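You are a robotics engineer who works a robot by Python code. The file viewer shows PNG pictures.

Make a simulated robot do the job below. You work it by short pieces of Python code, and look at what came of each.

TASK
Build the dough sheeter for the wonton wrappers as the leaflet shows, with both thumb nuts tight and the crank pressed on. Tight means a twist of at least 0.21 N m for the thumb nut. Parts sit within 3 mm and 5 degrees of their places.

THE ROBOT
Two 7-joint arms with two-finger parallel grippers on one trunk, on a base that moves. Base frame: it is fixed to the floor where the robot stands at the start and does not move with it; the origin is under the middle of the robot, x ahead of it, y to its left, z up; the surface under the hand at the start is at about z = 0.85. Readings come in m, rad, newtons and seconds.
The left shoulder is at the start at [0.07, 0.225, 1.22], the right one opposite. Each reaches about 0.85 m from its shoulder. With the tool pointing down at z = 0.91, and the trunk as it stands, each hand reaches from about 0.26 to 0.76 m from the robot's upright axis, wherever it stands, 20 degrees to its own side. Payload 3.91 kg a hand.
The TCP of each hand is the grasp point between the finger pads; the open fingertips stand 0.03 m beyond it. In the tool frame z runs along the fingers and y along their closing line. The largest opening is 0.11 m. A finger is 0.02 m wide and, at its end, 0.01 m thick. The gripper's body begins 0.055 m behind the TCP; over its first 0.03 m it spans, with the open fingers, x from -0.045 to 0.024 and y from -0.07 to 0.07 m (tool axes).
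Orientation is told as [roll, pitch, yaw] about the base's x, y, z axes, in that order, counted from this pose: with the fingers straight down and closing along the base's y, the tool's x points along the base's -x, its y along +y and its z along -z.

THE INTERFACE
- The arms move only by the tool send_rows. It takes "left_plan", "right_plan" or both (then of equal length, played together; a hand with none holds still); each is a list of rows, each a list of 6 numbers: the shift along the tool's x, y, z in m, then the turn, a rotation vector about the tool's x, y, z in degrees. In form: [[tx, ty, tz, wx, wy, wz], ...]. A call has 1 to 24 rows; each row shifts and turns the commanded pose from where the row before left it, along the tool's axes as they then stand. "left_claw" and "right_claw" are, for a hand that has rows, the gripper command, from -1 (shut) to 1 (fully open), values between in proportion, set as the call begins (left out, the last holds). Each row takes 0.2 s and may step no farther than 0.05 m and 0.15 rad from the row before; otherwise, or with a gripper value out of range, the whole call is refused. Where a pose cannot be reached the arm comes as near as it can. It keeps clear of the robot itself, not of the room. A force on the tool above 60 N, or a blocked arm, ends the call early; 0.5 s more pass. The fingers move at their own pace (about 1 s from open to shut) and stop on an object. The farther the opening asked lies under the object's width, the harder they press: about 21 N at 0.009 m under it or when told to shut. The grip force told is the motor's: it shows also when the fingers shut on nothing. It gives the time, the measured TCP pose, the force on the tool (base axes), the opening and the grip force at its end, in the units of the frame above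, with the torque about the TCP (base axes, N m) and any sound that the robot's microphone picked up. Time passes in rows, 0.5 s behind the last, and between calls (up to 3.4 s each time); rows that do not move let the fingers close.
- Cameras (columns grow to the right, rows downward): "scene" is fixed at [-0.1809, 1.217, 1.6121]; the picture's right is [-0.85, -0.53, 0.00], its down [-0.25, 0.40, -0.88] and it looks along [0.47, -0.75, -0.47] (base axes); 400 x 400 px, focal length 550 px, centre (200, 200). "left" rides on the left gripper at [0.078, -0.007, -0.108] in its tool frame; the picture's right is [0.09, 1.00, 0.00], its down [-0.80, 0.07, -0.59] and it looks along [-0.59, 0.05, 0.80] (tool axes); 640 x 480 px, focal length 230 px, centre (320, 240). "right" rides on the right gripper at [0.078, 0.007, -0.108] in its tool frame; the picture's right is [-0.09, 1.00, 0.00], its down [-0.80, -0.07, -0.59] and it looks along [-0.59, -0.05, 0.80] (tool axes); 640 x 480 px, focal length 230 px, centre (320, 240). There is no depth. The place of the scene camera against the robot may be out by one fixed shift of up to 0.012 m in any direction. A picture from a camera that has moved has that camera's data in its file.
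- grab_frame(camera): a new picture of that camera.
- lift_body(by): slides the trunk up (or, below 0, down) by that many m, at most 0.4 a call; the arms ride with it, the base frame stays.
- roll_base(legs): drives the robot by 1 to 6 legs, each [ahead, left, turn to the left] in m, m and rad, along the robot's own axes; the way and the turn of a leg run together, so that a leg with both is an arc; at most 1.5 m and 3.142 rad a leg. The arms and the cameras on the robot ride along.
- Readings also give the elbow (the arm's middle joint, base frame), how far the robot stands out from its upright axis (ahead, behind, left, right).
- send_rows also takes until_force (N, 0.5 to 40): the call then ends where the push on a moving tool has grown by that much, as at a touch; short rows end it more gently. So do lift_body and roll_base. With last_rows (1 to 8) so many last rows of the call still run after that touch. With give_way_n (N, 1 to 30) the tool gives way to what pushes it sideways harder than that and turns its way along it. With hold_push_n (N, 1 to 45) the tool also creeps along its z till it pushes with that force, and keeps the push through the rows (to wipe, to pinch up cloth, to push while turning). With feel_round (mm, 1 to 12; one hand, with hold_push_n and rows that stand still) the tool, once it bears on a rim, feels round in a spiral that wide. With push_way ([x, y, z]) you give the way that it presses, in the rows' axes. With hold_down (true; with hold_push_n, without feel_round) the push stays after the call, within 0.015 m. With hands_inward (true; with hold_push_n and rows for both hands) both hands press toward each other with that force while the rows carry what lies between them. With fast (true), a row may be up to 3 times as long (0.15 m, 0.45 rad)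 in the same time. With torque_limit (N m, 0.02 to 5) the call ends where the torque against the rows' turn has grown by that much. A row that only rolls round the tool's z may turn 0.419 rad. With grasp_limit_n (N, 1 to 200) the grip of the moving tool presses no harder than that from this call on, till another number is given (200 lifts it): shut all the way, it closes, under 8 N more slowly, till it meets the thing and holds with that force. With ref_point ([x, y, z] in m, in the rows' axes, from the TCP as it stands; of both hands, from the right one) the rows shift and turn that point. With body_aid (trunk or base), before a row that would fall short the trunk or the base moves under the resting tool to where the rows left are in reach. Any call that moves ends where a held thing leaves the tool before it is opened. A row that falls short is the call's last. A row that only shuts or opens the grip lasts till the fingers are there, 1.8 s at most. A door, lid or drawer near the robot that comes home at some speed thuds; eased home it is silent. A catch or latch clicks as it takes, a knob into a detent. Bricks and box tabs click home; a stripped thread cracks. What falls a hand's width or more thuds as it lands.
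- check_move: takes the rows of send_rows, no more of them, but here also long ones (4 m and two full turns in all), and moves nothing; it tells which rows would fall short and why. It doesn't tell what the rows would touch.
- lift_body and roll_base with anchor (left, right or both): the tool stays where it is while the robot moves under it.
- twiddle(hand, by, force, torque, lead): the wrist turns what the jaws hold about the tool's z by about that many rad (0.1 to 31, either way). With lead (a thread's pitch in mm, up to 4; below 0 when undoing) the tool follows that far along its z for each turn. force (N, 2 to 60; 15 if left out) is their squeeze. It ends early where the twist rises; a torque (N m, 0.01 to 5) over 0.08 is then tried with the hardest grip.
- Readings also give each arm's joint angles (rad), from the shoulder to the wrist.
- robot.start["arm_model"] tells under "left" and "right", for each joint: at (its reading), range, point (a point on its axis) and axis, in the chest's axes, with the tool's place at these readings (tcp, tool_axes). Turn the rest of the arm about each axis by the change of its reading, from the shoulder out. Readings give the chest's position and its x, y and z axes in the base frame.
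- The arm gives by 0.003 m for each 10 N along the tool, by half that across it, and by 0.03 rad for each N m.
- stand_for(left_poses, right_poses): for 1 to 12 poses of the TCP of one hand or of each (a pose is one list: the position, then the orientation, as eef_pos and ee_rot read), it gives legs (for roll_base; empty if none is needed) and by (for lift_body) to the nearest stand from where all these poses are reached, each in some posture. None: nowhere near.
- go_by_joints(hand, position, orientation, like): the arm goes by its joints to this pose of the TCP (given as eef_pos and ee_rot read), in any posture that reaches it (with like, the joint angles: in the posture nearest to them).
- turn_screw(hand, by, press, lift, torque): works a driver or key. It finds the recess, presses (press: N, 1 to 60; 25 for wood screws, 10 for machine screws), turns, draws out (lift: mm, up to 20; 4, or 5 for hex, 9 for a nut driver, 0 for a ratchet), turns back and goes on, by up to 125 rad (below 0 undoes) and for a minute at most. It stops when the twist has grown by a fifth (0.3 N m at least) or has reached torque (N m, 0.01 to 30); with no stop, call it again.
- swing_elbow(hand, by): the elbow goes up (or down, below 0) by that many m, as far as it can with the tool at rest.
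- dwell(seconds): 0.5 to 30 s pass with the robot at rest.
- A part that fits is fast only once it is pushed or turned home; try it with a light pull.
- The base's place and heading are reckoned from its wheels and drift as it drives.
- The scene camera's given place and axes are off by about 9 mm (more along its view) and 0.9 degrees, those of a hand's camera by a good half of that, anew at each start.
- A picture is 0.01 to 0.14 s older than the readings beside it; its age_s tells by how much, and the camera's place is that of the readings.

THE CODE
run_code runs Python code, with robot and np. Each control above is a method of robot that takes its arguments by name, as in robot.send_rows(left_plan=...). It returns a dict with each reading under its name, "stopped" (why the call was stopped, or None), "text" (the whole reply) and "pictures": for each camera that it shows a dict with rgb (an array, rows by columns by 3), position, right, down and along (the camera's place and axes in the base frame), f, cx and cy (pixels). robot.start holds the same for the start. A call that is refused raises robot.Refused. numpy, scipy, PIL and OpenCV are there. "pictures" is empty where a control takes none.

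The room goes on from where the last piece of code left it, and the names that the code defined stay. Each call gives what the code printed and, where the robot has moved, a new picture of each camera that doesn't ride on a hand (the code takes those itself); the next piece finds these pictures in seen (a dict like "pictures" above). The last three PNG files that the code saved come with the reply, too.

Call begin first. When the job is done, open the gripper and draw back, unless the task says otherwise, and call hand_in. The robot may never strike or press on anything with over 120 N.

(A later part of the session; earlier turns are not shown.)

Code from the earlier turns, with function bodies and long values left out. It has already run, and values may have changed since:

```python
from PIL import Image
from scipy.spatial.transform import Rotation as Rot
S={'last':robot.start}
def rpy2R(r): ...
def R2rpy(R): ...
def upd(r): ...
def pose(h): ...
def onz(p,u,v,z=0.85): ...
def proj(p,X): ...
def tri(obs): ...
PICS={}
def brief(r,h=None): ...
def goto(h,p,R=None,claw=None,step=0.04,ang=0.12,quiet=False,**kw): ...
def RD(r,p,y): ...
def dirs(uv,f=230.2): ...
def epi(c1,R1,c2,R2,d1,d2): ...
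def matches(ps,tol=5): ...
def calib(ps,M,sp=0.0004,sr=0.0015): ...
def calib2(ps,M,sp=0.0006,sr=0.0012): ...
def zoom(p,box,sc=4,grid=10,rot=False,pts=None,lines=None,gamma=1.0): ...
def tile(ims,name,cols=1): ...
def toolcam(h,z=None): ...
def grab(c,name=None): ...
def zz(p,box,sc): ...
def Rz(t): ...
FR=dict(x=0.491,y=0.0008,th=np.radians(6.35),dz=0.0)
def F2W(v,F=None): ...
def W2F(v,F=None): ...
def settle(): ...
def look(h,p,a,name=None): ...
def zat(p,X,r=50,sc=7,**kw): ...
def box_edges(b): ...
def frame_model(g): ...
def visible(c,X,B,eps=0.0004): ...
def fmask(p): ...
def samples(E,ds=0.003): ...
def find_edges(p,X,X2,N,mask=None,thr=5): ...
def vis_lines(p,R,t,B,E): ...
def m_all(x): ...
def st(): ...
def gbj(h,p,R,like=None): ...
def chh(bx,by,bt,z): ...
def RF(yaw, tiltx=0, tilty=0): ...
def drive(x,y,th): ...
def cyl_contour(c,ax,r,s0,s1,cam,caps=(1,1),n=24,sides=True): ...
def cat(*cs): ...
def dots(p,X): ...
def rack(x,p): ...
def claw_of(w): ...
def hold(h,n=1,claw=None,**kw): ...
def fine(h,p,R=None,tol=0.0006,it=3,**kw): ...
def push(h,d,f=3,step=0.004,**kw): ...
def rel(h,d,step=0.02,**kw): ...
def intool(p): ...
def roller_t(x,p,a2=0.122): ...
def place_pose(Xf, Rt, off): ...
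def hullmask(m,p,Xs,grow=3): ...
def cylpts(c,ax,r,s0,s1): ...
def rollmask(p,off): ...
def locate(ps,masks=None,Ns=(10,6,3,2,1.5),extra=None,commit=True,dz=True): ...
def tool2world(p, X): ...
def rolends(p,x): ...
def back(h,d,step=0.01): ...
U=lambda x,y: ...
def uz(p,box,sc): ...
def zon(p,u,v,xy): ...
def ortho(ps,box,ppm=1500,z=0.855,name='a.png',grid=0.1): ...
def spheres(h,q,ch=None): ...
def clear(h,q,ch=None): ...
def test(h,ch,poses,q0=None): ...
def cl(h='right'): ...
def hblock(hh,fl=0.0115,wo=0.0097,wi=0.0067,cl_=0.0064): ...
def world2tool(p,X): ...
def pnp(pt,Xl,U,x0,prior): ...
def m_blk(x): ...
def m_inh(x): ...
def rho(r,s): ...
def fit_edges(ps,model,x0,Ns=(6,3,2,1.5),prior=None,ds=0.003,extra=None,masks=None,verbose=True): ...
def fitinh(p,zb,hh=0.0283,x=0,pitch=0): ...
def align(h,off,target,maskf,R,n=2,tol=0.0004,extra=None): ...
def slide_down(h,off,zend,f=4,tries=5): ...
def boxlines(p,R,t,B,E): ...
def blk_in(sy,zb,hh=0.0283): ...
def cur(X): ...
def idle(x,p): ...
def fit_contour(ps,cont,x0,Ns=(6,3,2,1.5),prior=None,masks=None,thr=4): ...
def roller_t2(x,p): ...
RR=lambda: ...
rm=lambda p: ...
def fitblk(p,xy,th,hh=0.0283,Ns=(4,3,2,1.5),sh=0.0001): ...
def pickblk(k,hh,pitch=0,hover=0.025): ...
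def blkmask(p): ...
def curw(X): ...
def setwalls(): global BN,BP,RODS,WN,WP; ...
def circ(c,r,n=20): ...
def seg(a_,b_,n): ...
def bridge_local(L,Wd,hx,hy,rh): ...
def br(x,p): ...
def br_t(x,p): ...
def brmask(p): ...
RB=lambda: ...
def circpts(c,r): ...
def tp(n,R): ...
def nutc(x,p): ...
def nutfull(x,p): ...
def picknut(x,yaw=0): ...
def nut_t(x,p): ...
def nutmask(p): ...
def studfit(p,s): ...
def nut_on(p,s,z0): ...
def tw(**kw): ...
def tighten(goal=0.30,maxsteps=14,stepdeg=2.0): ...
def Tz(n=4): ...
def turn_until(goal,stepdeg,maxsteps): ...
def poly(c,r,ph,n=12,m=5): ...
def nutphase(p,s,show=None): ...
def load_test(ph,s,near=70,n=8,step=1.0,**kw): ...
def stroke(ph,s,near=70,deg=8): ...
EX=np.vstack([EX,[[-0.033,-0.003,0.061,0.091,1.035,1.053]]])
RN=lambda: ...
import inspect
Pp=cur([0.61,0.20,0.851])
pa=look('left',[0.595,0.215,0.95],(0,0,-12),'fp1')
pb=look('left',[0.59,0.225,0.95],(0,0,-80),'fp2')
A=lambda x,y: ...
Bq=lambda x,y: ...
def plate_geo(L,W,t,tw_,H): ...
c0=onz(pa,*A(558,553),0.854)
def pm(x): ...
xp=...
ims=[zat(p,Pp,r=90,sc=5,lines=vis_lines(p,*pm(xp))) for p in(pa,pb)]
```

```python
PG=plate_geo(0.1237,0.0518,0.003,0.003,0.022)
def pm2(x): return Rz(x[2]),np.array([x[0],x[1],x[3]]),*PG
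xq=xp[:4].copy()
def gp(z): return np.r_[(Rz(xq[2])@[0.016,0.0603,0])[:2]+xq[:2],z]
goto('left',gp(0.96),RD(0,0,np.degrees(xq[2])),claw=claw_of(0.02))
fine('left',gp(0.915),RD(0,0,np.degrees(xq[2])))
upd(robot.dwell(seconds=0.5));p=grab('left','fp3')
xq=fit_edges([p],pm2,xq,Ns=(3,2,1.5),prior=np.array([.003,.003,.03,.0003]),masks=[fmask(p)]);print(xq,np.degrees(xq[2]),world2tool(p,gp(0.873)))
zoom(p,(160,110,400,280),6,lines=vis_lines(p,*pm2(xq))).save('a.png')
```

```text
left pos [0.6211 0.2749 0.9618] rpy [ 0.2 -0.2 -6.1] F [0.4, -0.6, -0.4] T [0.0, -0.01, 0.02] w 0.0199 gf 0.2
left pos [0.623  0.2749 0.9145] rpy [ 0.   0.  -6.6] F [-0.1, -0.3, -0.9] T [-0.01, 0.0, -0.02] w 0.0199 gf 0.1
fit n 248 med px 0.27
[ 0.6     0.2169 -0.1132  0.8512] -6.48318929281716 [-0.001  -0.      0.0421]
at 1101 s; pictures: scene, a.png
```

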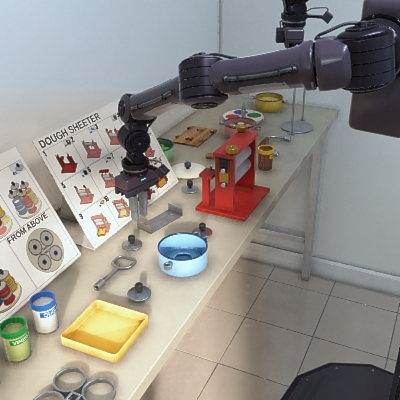

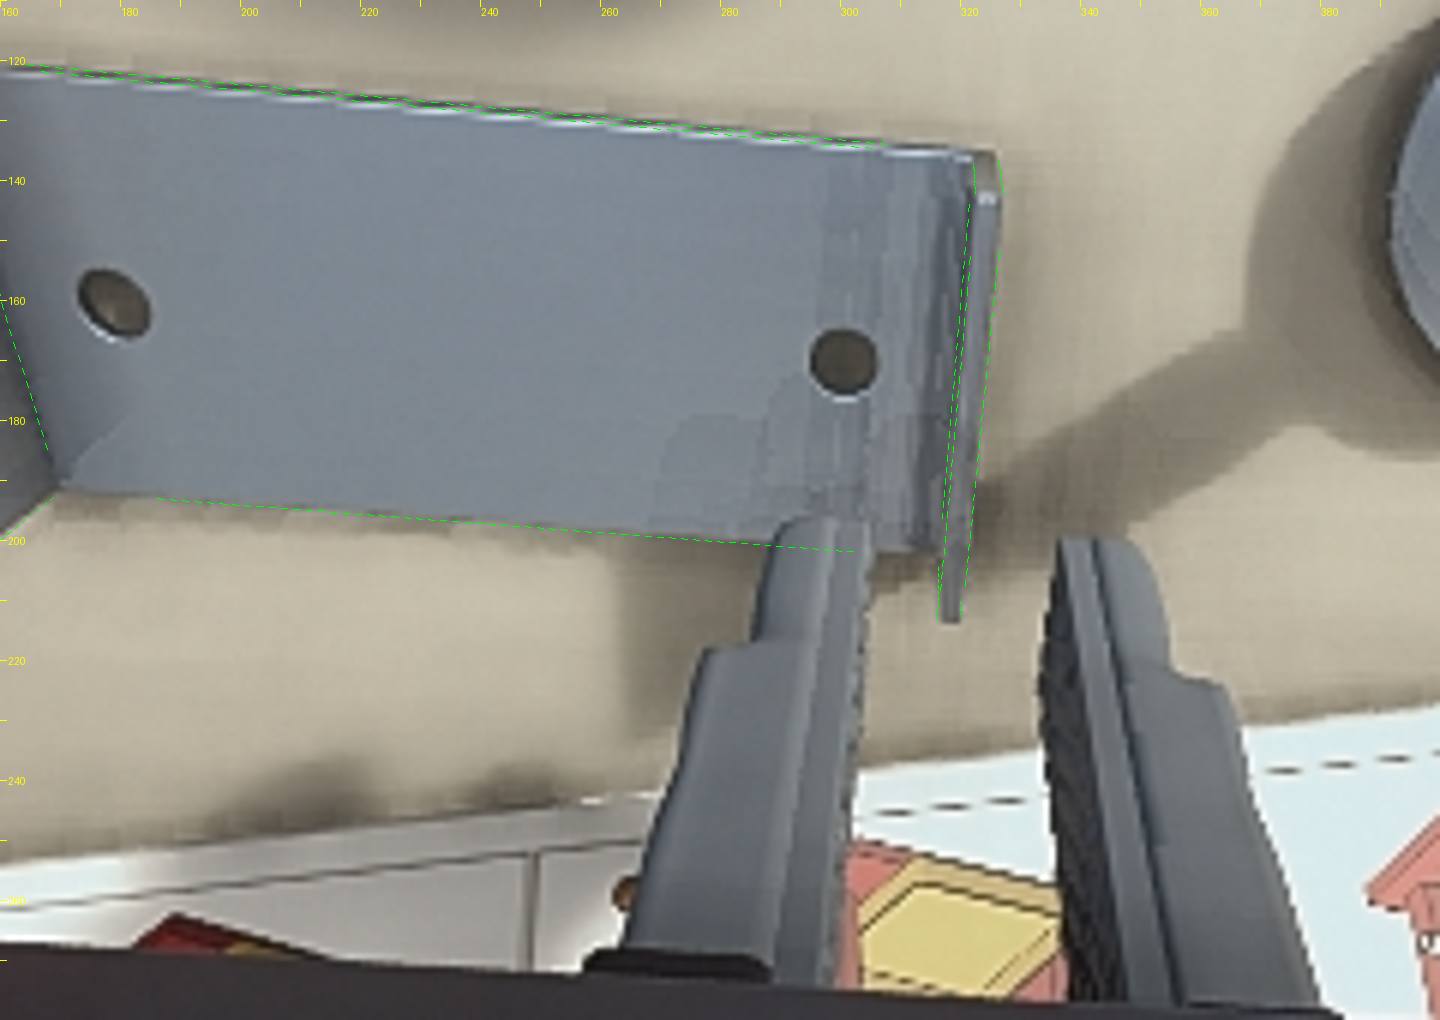

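```python
goto('left',gp(0.90),RD(0,0,np.degrees(xq[2])))
r=push('left',gp(0.8855)-pose('left')[0],f=3)
r=hold('left',7,-1);brief(r,'left')
upd(robot.dwell(seconds=0.5));p1=grab('left','fp4')
rel('left',[0,0,0.02],step=0.005)
upd(robot.dwell(seconds=1.5));brief(S['last'],'left');print(S['last']['left_mean force']);p2=grab('left','fp5')
tile([zoom(p,(100,110,400,280),5) for p in(p1,p2)],'a.png')
```

```text
left pos [0.6229 0.2734 0.9003] rpy [ 0.   0.1 -6.6] F [0.5, 0.4, 0.5] T [0.0, 0.03, -0.01] w 0.0199 gf 0.1
left pos [0.6223 0.2758 0.8863] rpy [ 0.   0.  -6.6] F [-0.1, -0.1, 0.6] T [0.02, 0.02, -0.01] w 0.0199 gf 0.0
left pos [0.622  0.2761 0.8861] rpy [ 0.   0.1 -6. ] F [-1.2, -0.3, -0.4] T [0.02, 0.02, 0.02] w 0.0021 gf 21.0
left pos [0.6219 0.2764 0.9057] rpy [ 0.1  0.1 -6. ] F [0.4, 0.3, -0.3] T [0.03, -0.06, -0.01] w 0.0021 gf 21.2
left pos [0.6219 0.2766 0.9057] rpy [ 0.1  0.1 -6. ] F [-0.9, -0.1, -1.7] T [0.04, -0.04, -0.01] w 0.0021 gf 21.4
[0.07, 0.04, -0.96]
at 1109 s; pictures: scene, a.png
```

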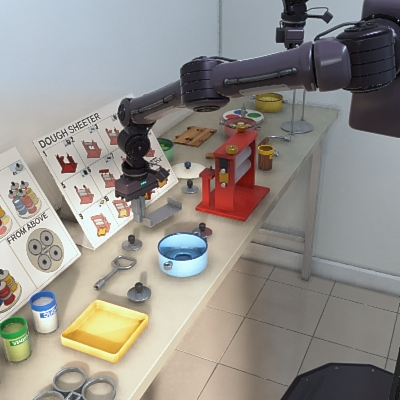

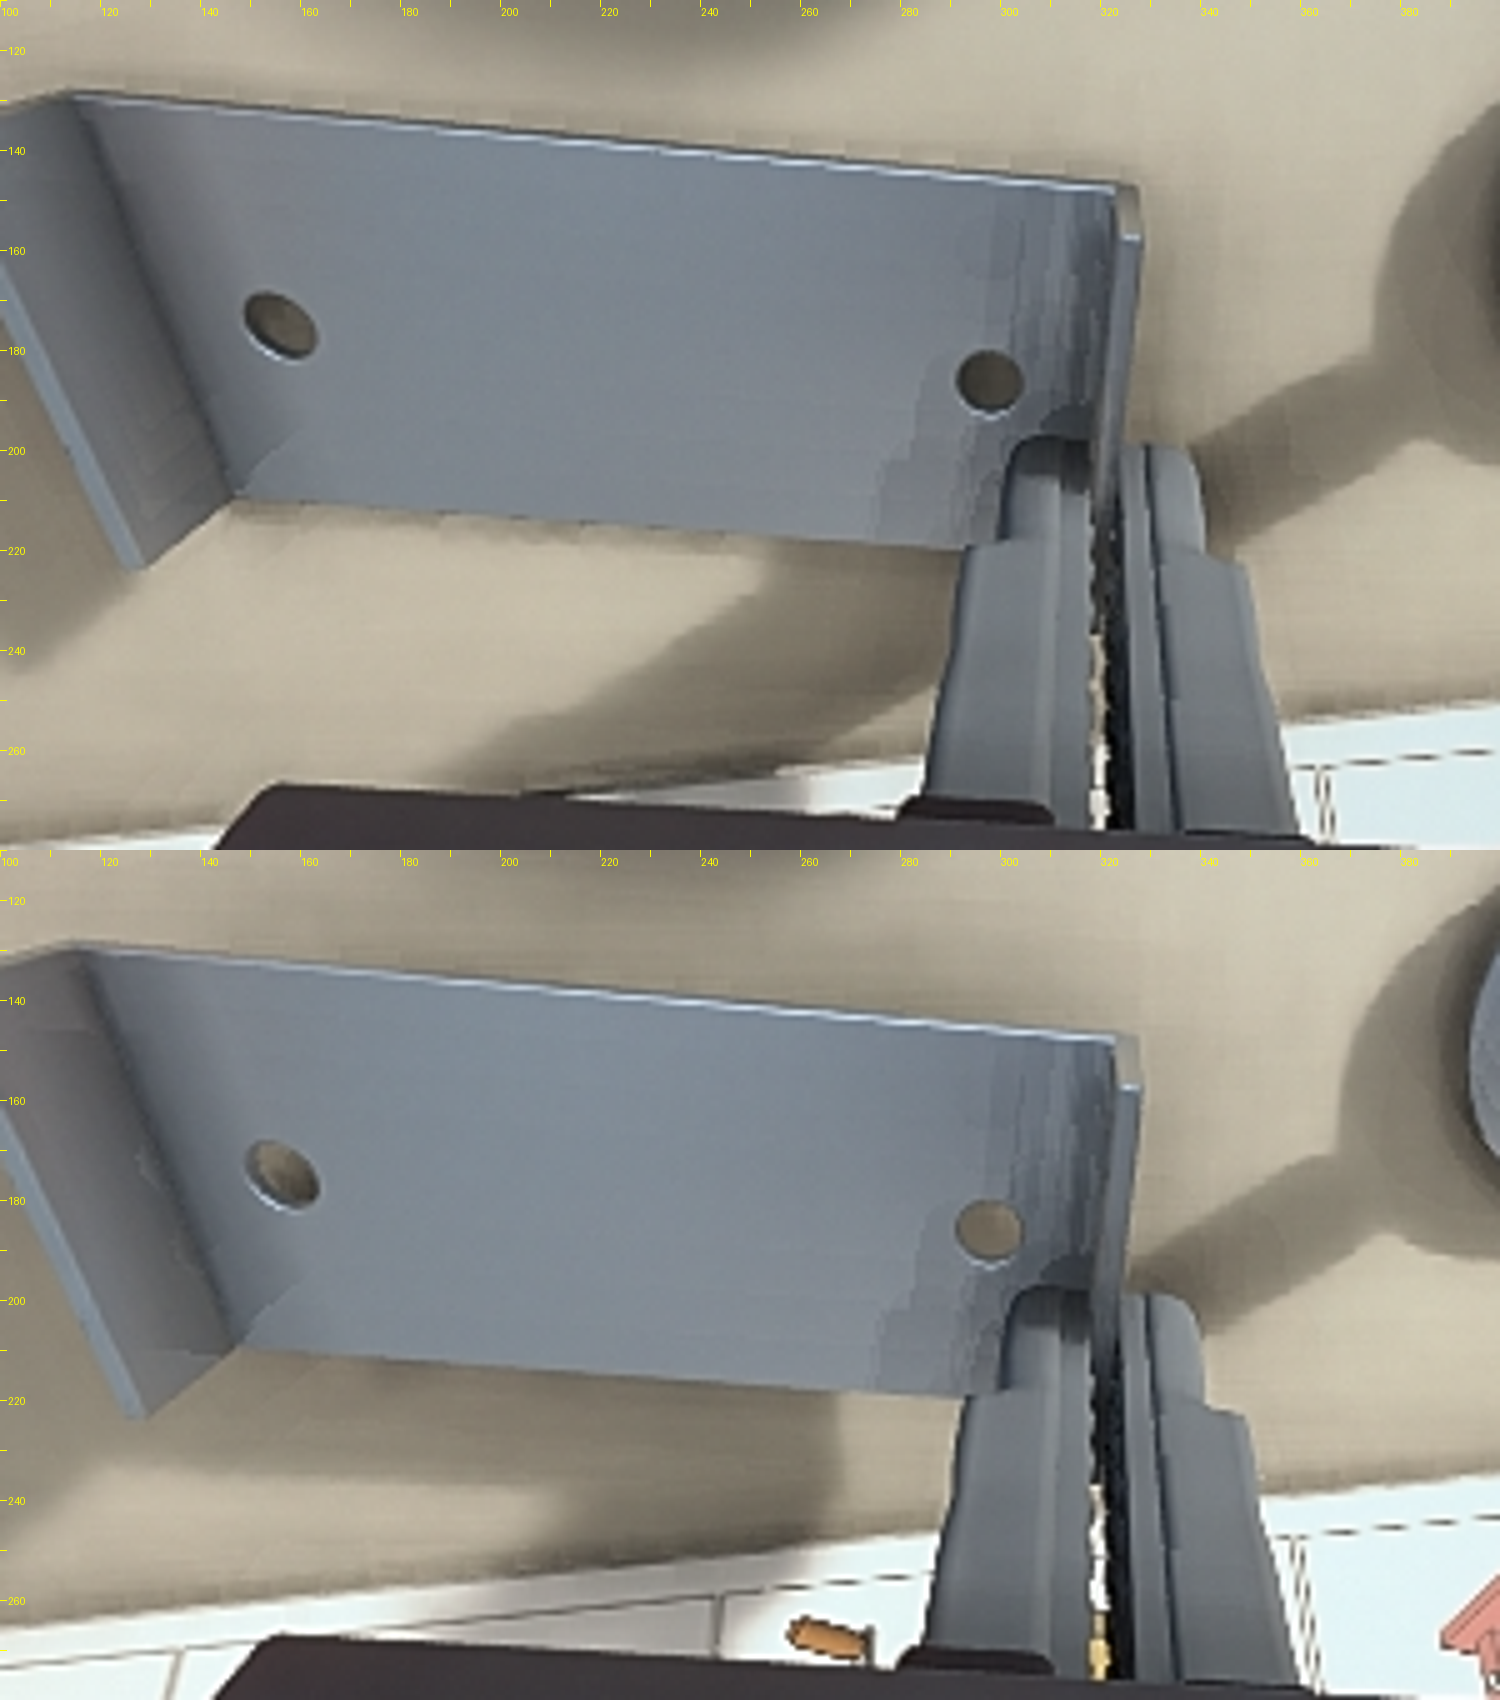

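```python
xq=fit_edges([p1],pm2,xq,Ns=(3,2,1.5),prior=np.array([.003,.003,.03,.0003]),masks=[fmask(p1)]);print(xq,np.degrees(xq[2]))
offP=world2tool(p1,[xq[0],xq[1],xq[3]]);RP=p1['tR'].T@Rz(xq[2]);print(offP,np.degrees(Rot.from_matrix(RP@RD(0,0,0)).as_rotvec()))
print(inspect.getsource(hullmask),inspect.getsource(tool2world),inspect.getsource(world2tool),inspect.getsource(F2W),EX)
rel('left',[0,0,0.07],step=0.015)
Rpl=lambda:Rz(FR['th'])@RP.T
goto('left',[0.60,0.26,1.04],step=0.015)
goto('left',place_pose([0.085,0.03,1.0],Rpl(),offP),Rpl(),step=0.015,ang=0.05)
upd(robot.dwell(seconds=0.5));p=grab('left','fp6')
Image.fromarray(np.asarray(p['rgb']).astype(np.uint8)).crop((0,0,640,300)).resize((1920,900),Image.BICUBIC).save('a.png')
```

```text
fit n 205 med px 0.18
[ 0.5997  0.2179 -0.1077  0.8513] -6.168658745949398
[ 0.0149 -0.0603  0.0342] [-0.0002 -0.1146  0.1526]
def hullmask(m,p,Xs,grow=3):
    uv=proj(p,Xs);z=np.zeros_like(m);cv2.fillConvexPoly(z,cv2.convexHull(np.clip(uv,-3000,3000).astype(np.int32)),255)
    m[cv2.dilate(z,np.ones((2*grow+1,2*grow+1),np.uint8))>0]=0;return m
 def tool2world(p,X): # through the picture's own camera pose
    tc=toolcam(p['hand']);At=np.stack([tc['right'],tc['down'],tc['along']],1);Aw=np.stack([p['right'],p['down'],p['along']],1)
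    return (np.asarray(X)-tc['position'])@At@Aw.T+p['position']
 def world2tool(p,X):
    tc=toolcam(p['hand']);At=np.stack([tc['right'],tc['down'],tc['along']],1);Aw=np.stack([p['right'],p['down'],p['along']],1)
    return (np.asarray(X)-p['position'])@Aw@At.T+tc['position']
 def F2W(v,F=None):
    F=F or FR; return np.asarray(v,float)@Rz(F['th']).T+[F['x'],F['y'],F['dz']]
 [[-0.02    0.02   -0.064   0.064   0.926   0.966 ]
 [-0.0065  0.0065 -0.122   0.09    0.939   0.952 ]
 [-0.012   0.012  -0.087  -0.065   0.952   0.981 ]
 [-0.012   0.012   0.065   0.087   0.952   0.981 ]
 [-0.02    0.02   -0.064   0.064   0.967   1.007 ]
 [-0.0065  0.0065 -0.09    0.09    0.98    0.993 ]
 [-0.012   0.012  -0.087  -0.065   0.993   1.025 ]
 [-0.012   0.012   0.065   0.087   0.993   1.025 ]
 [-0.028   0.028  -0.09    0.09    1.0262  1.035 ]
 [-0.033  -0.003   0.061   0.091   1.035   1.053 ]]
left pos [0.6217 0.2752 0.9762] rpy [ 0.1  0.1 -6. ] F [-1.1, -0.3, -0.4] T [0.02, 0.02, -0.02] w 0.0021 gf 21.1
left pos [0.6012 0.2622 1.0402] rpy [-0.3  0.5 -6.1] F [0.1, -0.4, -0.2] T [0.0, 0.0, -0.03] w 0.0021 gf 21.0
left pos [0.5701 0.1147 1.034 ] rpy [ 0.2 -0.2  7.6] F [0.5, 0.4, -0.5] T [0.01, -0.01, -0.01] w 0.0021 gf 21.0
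at 1115 s; pictures: scene, a.png
```

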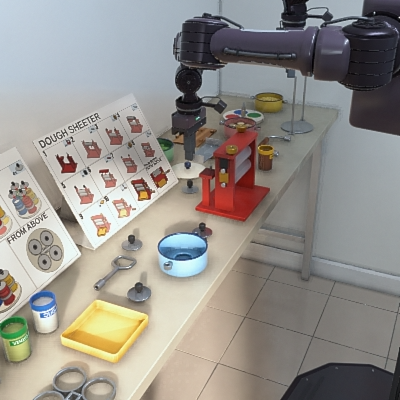

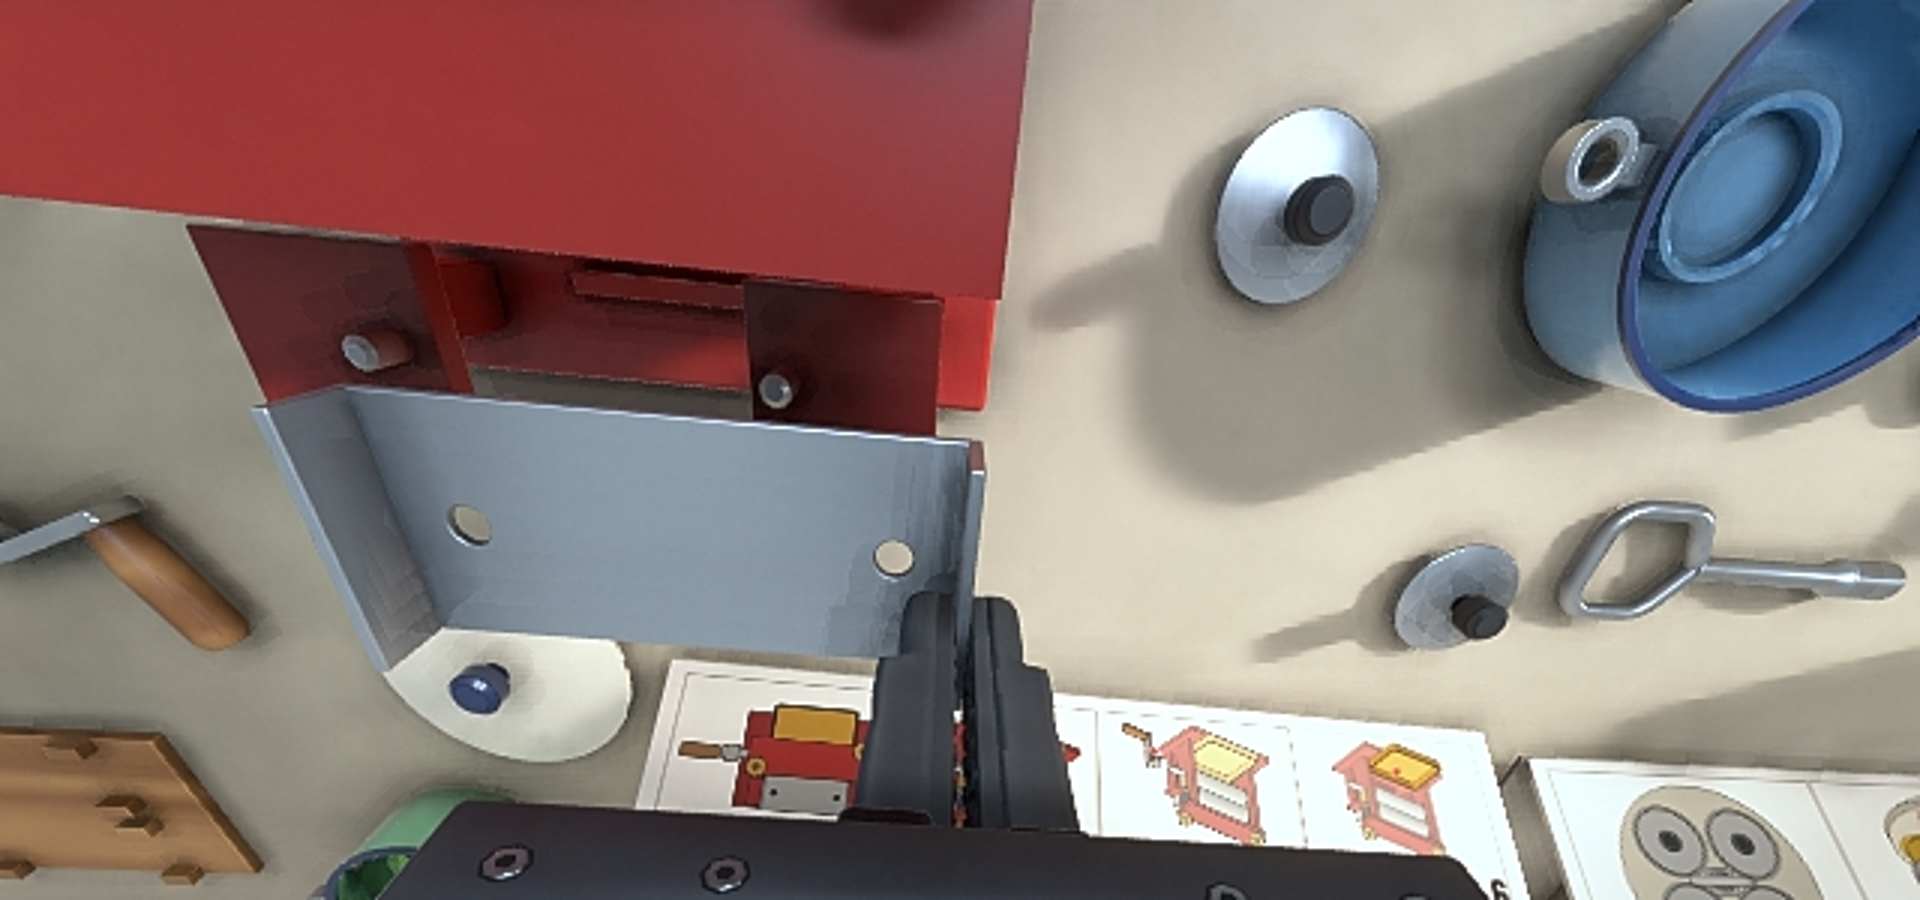

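```python
fine('left',place_pose([0.090,0.0,0.978],Rpl(),offP),Rpl(),step=0.01)
upd(robot.dwell(seconds=0.7));p=grab('left','fp7')
pins=np.array([[0.056,-0.045,0.973],[0.056,0.045,0.973]])
holes=lambda p:[tool2world(p,offP+RP@[0,s*0.045,0.003]) for s in(-1,1)]
zoom(p,(110,110,350,230),8,pts=list(proj(p,F2W(pins)))+list(proj(p,holes(p))),gamma=0.8).save('a.png')
```

```text
left pos [0.5798 0.0856 1.0132] rpy [-0.1  0.3  8.1] F [-0.6, 0.8, 0.5] T [0.07, 0.01, -0.06] w 0.0021 gf 21.0
at 1118 s; pictures: scene, a.png
```

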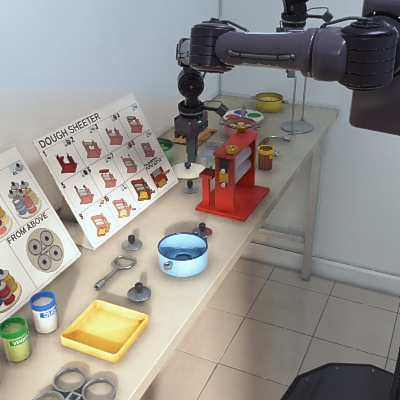

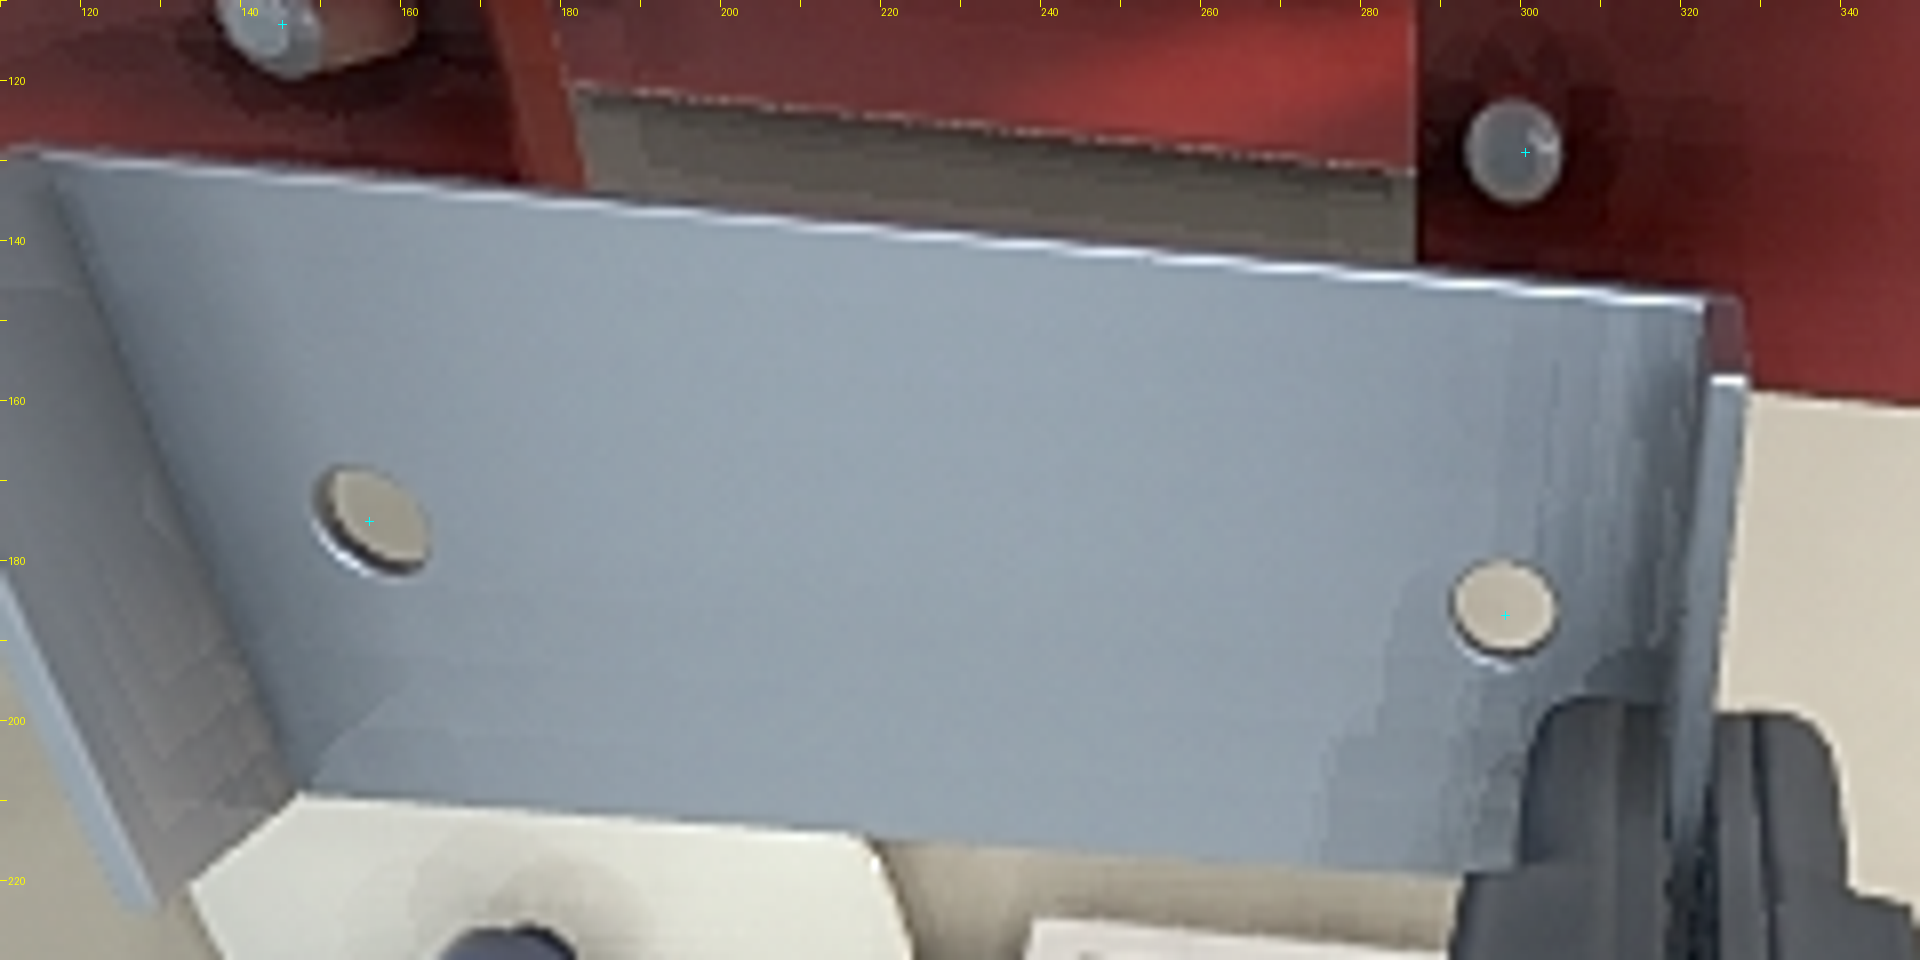

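```python
zt=F2W([0,0,0.973])[2]
Pn=np.array([onz(p,142.3,112.3,zt),onz(p,298.8,128.9,zt)]);Hh=np.array(holes(p))
print(W2F(Pn),np.linalg.norm(Pn[1]-Pn[0]),W2F(Hh))
ang=lambda Q:np.degrees(np.arctan2(-(Q[1]-Q[0])[0],(Q[1]-Q[0])[1]));print(ang(Pn),ang(Hh))
tile([zat(p,Pn[0],r=16,sc=20,pts=[proj(p,Pn[0])],gamma=0.8),zat(p,Pn[1],r=16,sc=20,pts=[proj(p,Pn[1])],gamma=0.8)],'a.png')
p6=PICS['fp6']
print(tri([(p,142.3,112.3),(p6,356.5/3,350/3)]),tri([(p,298.8,128.9),(p6,775/3,389/3)]))
```

```text
[[ 0.0557 -0.0466  0.973 ]
 [ 0.056   0.0438  0.973 ]] 0.09042966444148026 [[ 0.0898 -0.0446  0.9817]
 [ 0.0894  0.0454  0.9816]]
7.540675800125999 7.943007065190756
box (126, 96, 158, 128) sc 20
box (282, 112, 314, 144) sc 20
(array([ 0.5479, -0.0298,  0.9683]), [[0.4, 0.7], [-0.4, -0.7]]) (array([0.5352, 0.0628, 0.9704]), [[0.0, 0.6], [-0.1, -0.6]])
at 1118 s; pictures: a.png
```

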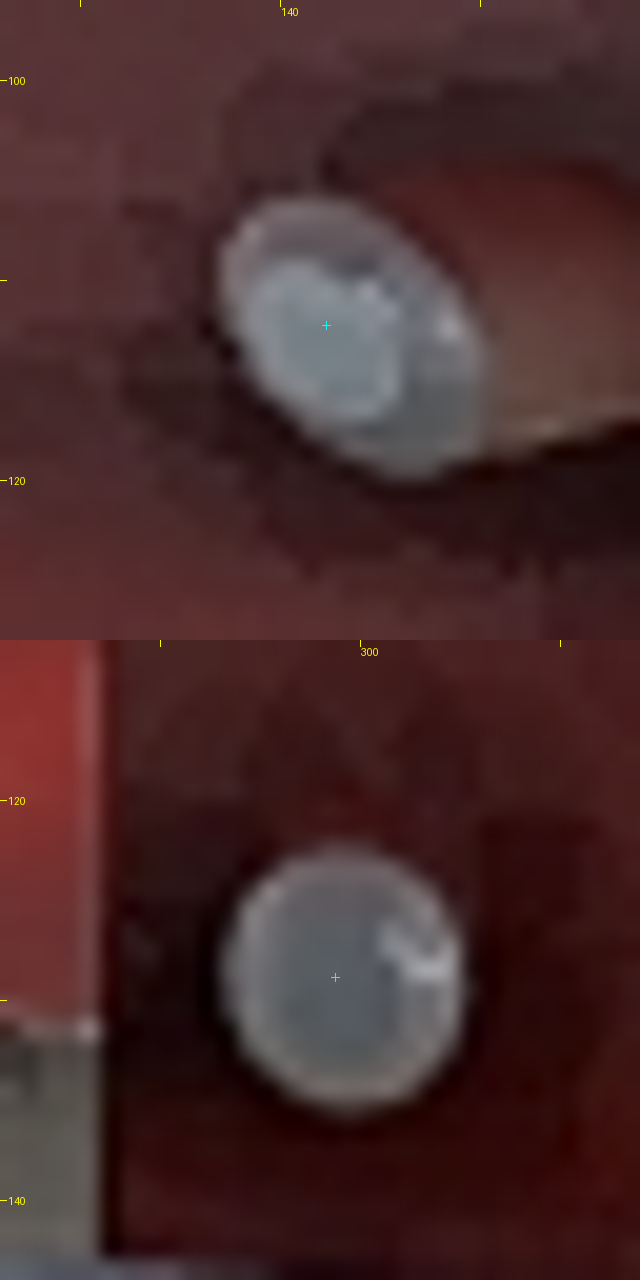

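```python
Pn=np.array([onz(p,142.2,113.0,zt+0.0005),onz(p,299.0,129.3,zt+0.0005)]);print(W2F(Pn),ang(Pn),ang(Hh))
dR=Rz(np.radians(ang(Pn)-ang(Hh)));p0,R0=pose('left');R1=dR@R0
d=Pn.mean(0)-Hh.mean(0);d[2]=-0.002
tp=p0+d+R0@offP-R1@offP
fine('left',tp,R1,step=0.006,tol=0.0004)
upd(robot.dwell(seconds=0.5));p8=grab('left','fp8');print(np.array(holes(p8))-Pn)
zoom(p8,(110,110,350,230),8,pts=list(proj(p8,Pn)),gamma=0.8).save('a.png')
```

```text
[[ 0.056  -0.0464  0.9735]
 [ 0.0561  0.044   0.9735]] 7.646441354797153 7.943007065190756
left pos [0.5476 0.0791 1.013 ] rpy [ 0.1 -0.2 -0.2] F [4.5, 0.9, -0.4] T [0.17, -0.09, 0.37] w 0.003 gf 20.9
[[-0.0131 -0.0046  0.0074]
 [-0.0006 -0.0042  0.0075]]
at 1122 s; pictures: scene, a.png
```

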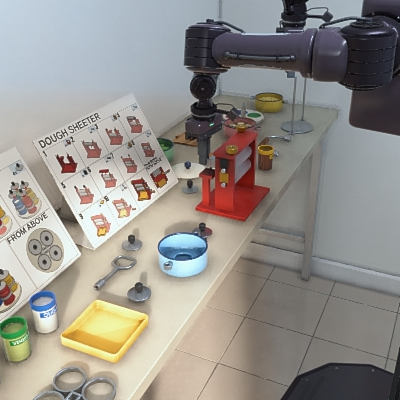

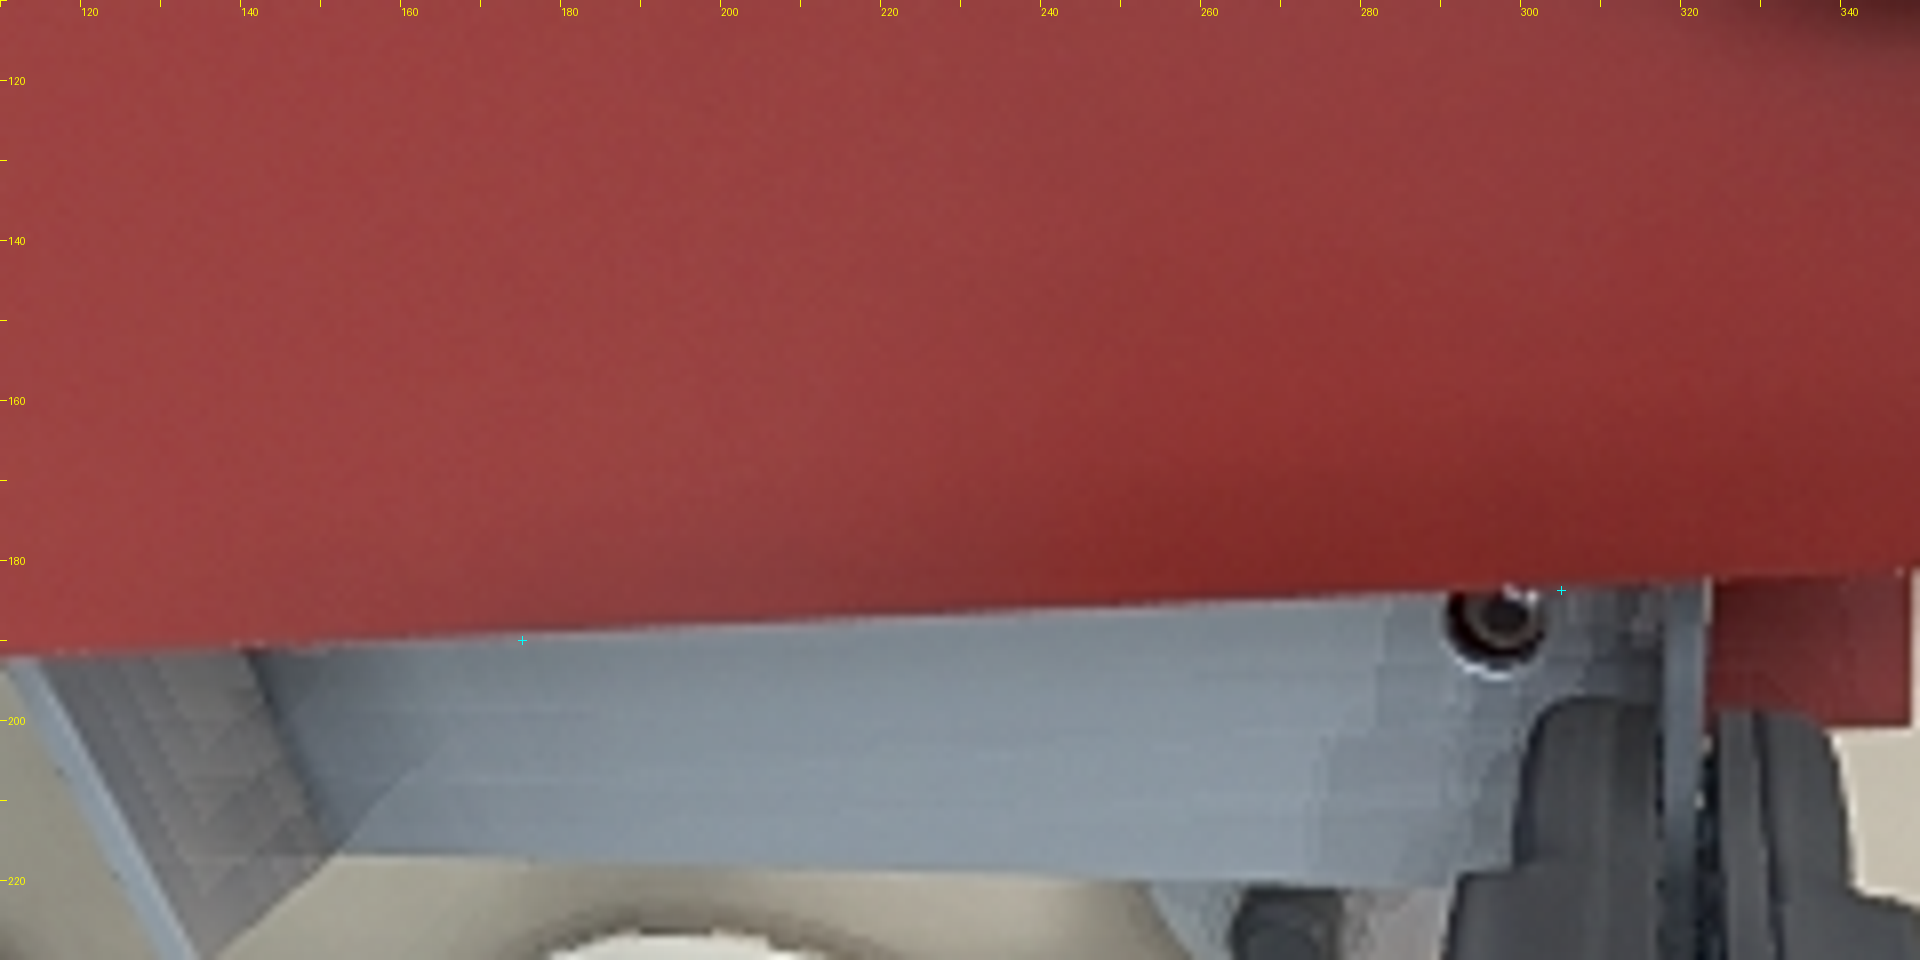

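```python
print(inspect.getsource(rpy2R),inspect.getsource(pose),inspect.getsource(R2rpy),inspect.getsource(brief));print(R0,S['last']['left_ee_rot'])
import types
used=set()
for k,v in list(globals().items()):
    if isinstance(v,types.FunctionType) and v.__code__.co_filename.startswith('code'):
        def walk(c):
            used.update(n for n in c.co_names if n in globals() and not callable(globals()[n]) and not isinstance(globals()[n],types.ModuleType))
            for cc_ in c.co_consts:
                if isinstance(cc_,types.CodeType): walk(cc_)
        walk(v.__code__)
print(sorted(used))
```

```text
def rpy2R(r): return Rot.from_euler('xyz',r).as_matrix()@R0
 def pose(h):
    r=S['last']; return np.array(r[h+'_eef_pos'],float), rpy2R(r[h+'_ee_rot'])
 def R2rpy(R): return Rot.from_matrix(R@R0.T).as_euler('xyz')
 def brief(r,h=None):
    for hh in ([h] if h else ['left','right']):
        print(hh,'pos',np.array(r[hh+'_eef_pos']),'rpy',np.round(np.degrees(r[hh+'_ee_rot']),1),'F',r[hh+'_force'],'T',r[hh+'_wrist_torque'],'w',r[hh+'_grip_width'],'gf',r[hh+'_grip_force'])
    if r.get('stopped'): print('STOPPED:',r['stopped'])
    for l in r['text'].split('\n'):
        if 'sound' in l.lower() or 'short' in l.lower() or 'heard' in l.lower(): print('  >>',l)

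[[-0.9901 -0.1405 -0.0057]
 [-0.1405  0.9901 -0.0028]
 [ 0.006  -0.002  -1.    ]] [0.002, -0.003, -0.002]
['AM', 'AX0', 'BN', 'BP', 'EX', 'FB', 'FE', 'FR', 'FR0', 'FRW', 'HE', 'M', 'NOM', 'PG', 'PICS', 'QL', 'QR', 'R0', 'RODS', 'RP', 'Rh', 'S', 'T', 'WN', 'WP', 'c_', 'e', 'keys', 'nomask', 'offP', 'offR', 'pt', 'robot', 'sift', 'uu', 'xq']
at 1122 s; pictures: none, as the robot has not moved
```

```python
R0=np.diag([-1.,1,-1])
def rpy2R(r): return Rot.from_euler('xyz',r).as_matrix()@np.diag([-1.,1,-1])
def R2rpy(R): return Rot.from_matrix(R@np.diag([-1.,1,-1])).as_euler('xyz')
r=goto('left',pose('left')[0]+[0.006,0.001,0.002],RD(0,0,7.7),step=0.005,ang=0.03)
fine('left',place_pose([0.090,0.0,0.978],Rpl(),offP),Rpl(),step=0.008)
upd(robot.dwell(seconds=0.7));p=grab('left','fp9')
zoom(p,(110,100,350,230),8,pts=list(proj(p,Pn))+list(proj(p,holes(p))),gamma=0.8).save('a.png')
```

```text
left pos [0.5521 0.0788 1.0147] rpy [-0.2  0.4  6.5] F [0.5, 0.7, -0.4] T [0.05, 0.01, -0.01] w 0.0022 gf 21.4
left pos [0.5794 0.0863 1.0144] rpy [-0.3  0.1  8.1] F [1.5, 0.3, -0.6] T [0.04, 0.01, 0.0] w 0.0022 gf 20.9
at 1127 s; pictures: scene, a.png
```

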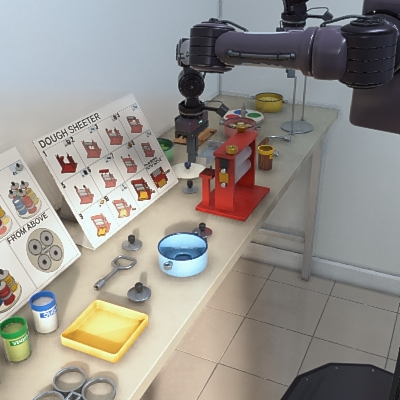

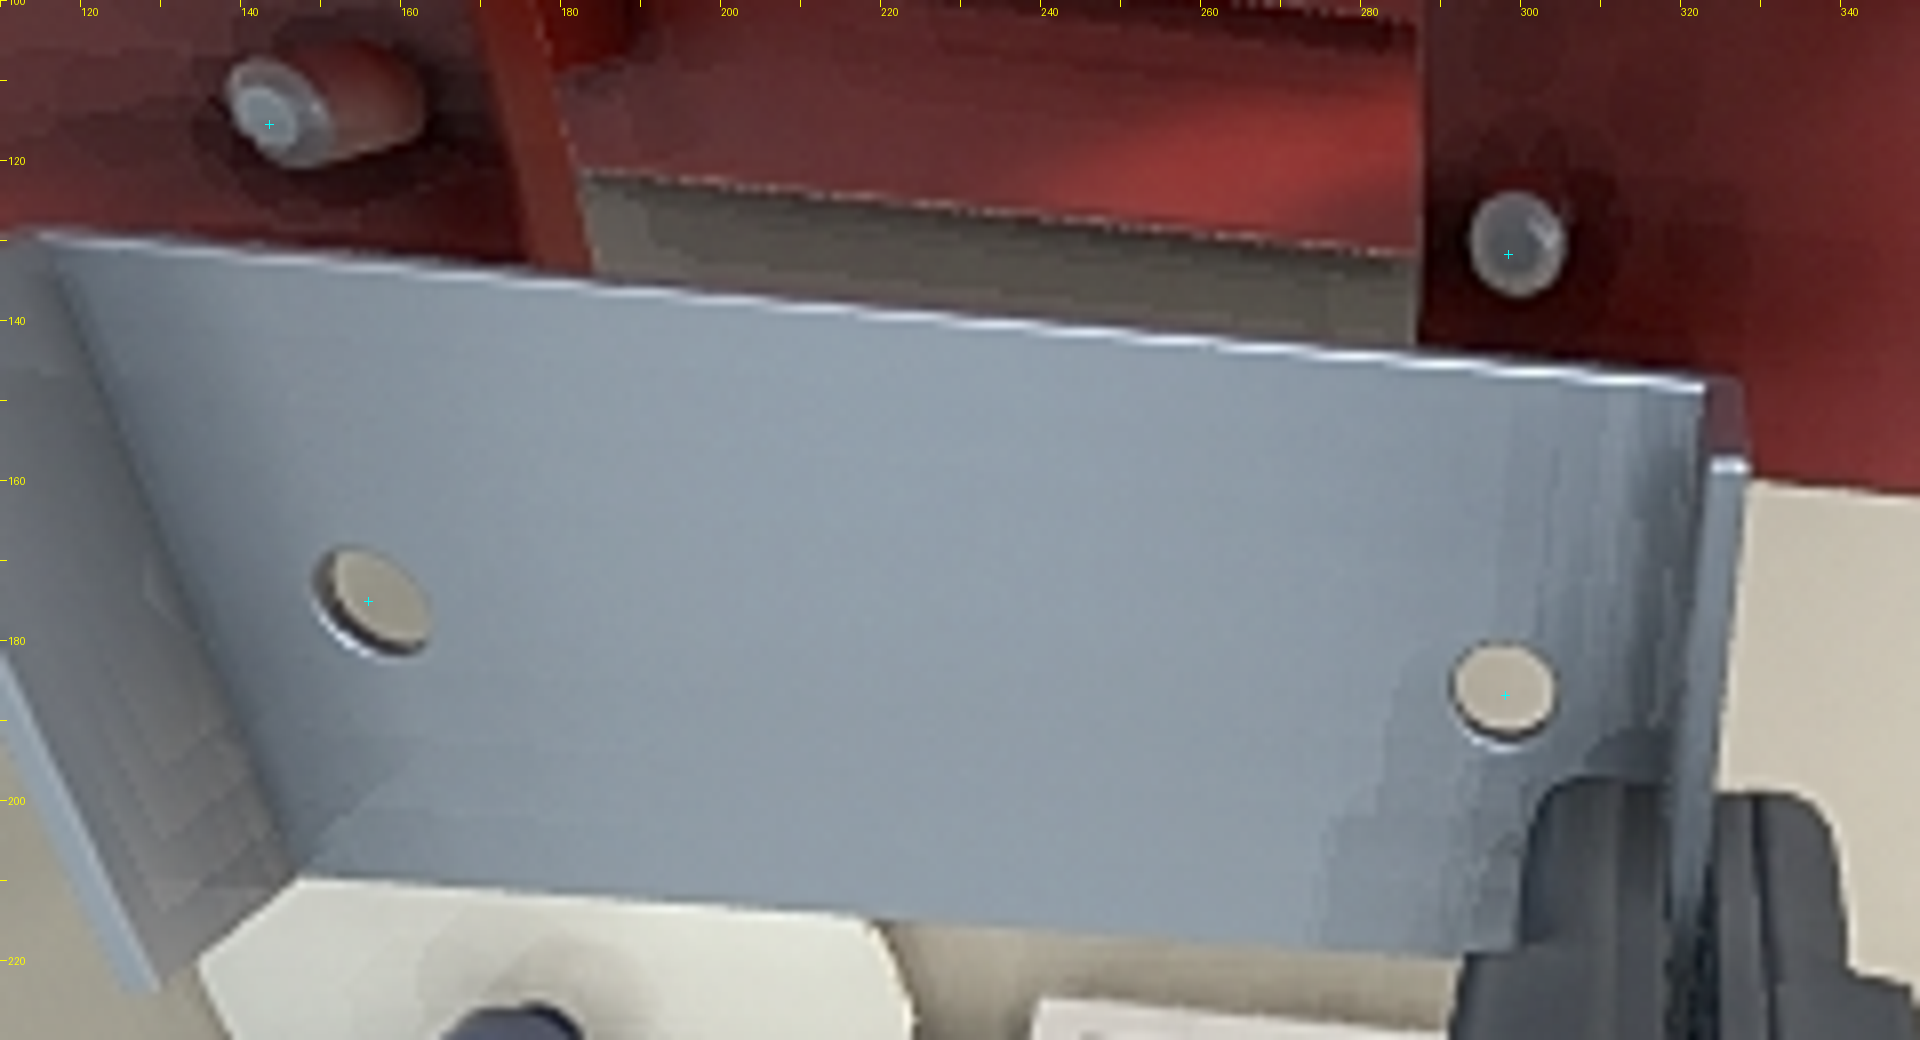

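```python
Pn=np.array([onz(p,142.9,114.4,zt+0.0005),onz(p,299.5,130.9,zt+0.0005)]);Hh=np.array(holes(p));print(W2F(Pn),ang(Pn),ang(Hh),np.linalg.norm(Pn[1]-Pn[0]))
dR=Rz(np.radians(ang(Pn)-ang(Hh)));pA,RA=pose('left');RB=dR@RA
d=Pn.mean(0)-Hh.mean(0);d[2]=-0.002
tp=pA+d+RA@offP-RB@offP;print(tp,np.degrees(R2rpy(RB)))
goto('left',tp,RB,step=0.004,until_force=3)
fine('left',tp,RB,step=0.006,tol=0.0004)
upd(robot.dwell(seconds=0.5));p8=grab('left','fp8');print(np.array(holes(p8))-Pn)
zoom(p8,(110,110,350,230),8,pts=list(proj(p8,Pn)),gamma=0.8).save('a.png')
```

```text
[[ 0.0554 -0.0467  0.9735]
 [ 0.0556  0.0446  0.9735]] 7.640922286728418 7.983382290127963 0.09123829082232444
[0.5474 0.08   1.0122] [-0.2292  0.0573  7.7935]
left pos [0.5475 0.0801 1.0116] rpy [-0.2  0.1  7.6] F [-0.3, -0.5, -0.6] T [0.04, 0.01, -0.01] w 0.0022 gf 20.7
left pos [0.5478 0.0794 1.0119] rpy [-0.3 -0.1  7.5] F [-0.4, -0.5, -0.2] T [0.05, -0.03, -0.03] w 0.0022 gf 20.8
[[ 0.0009  0.0005  0.0066]
 [ 0.0012 -0.0007  0.0061]]
at 1132 s; pictures: scene, a.png
```

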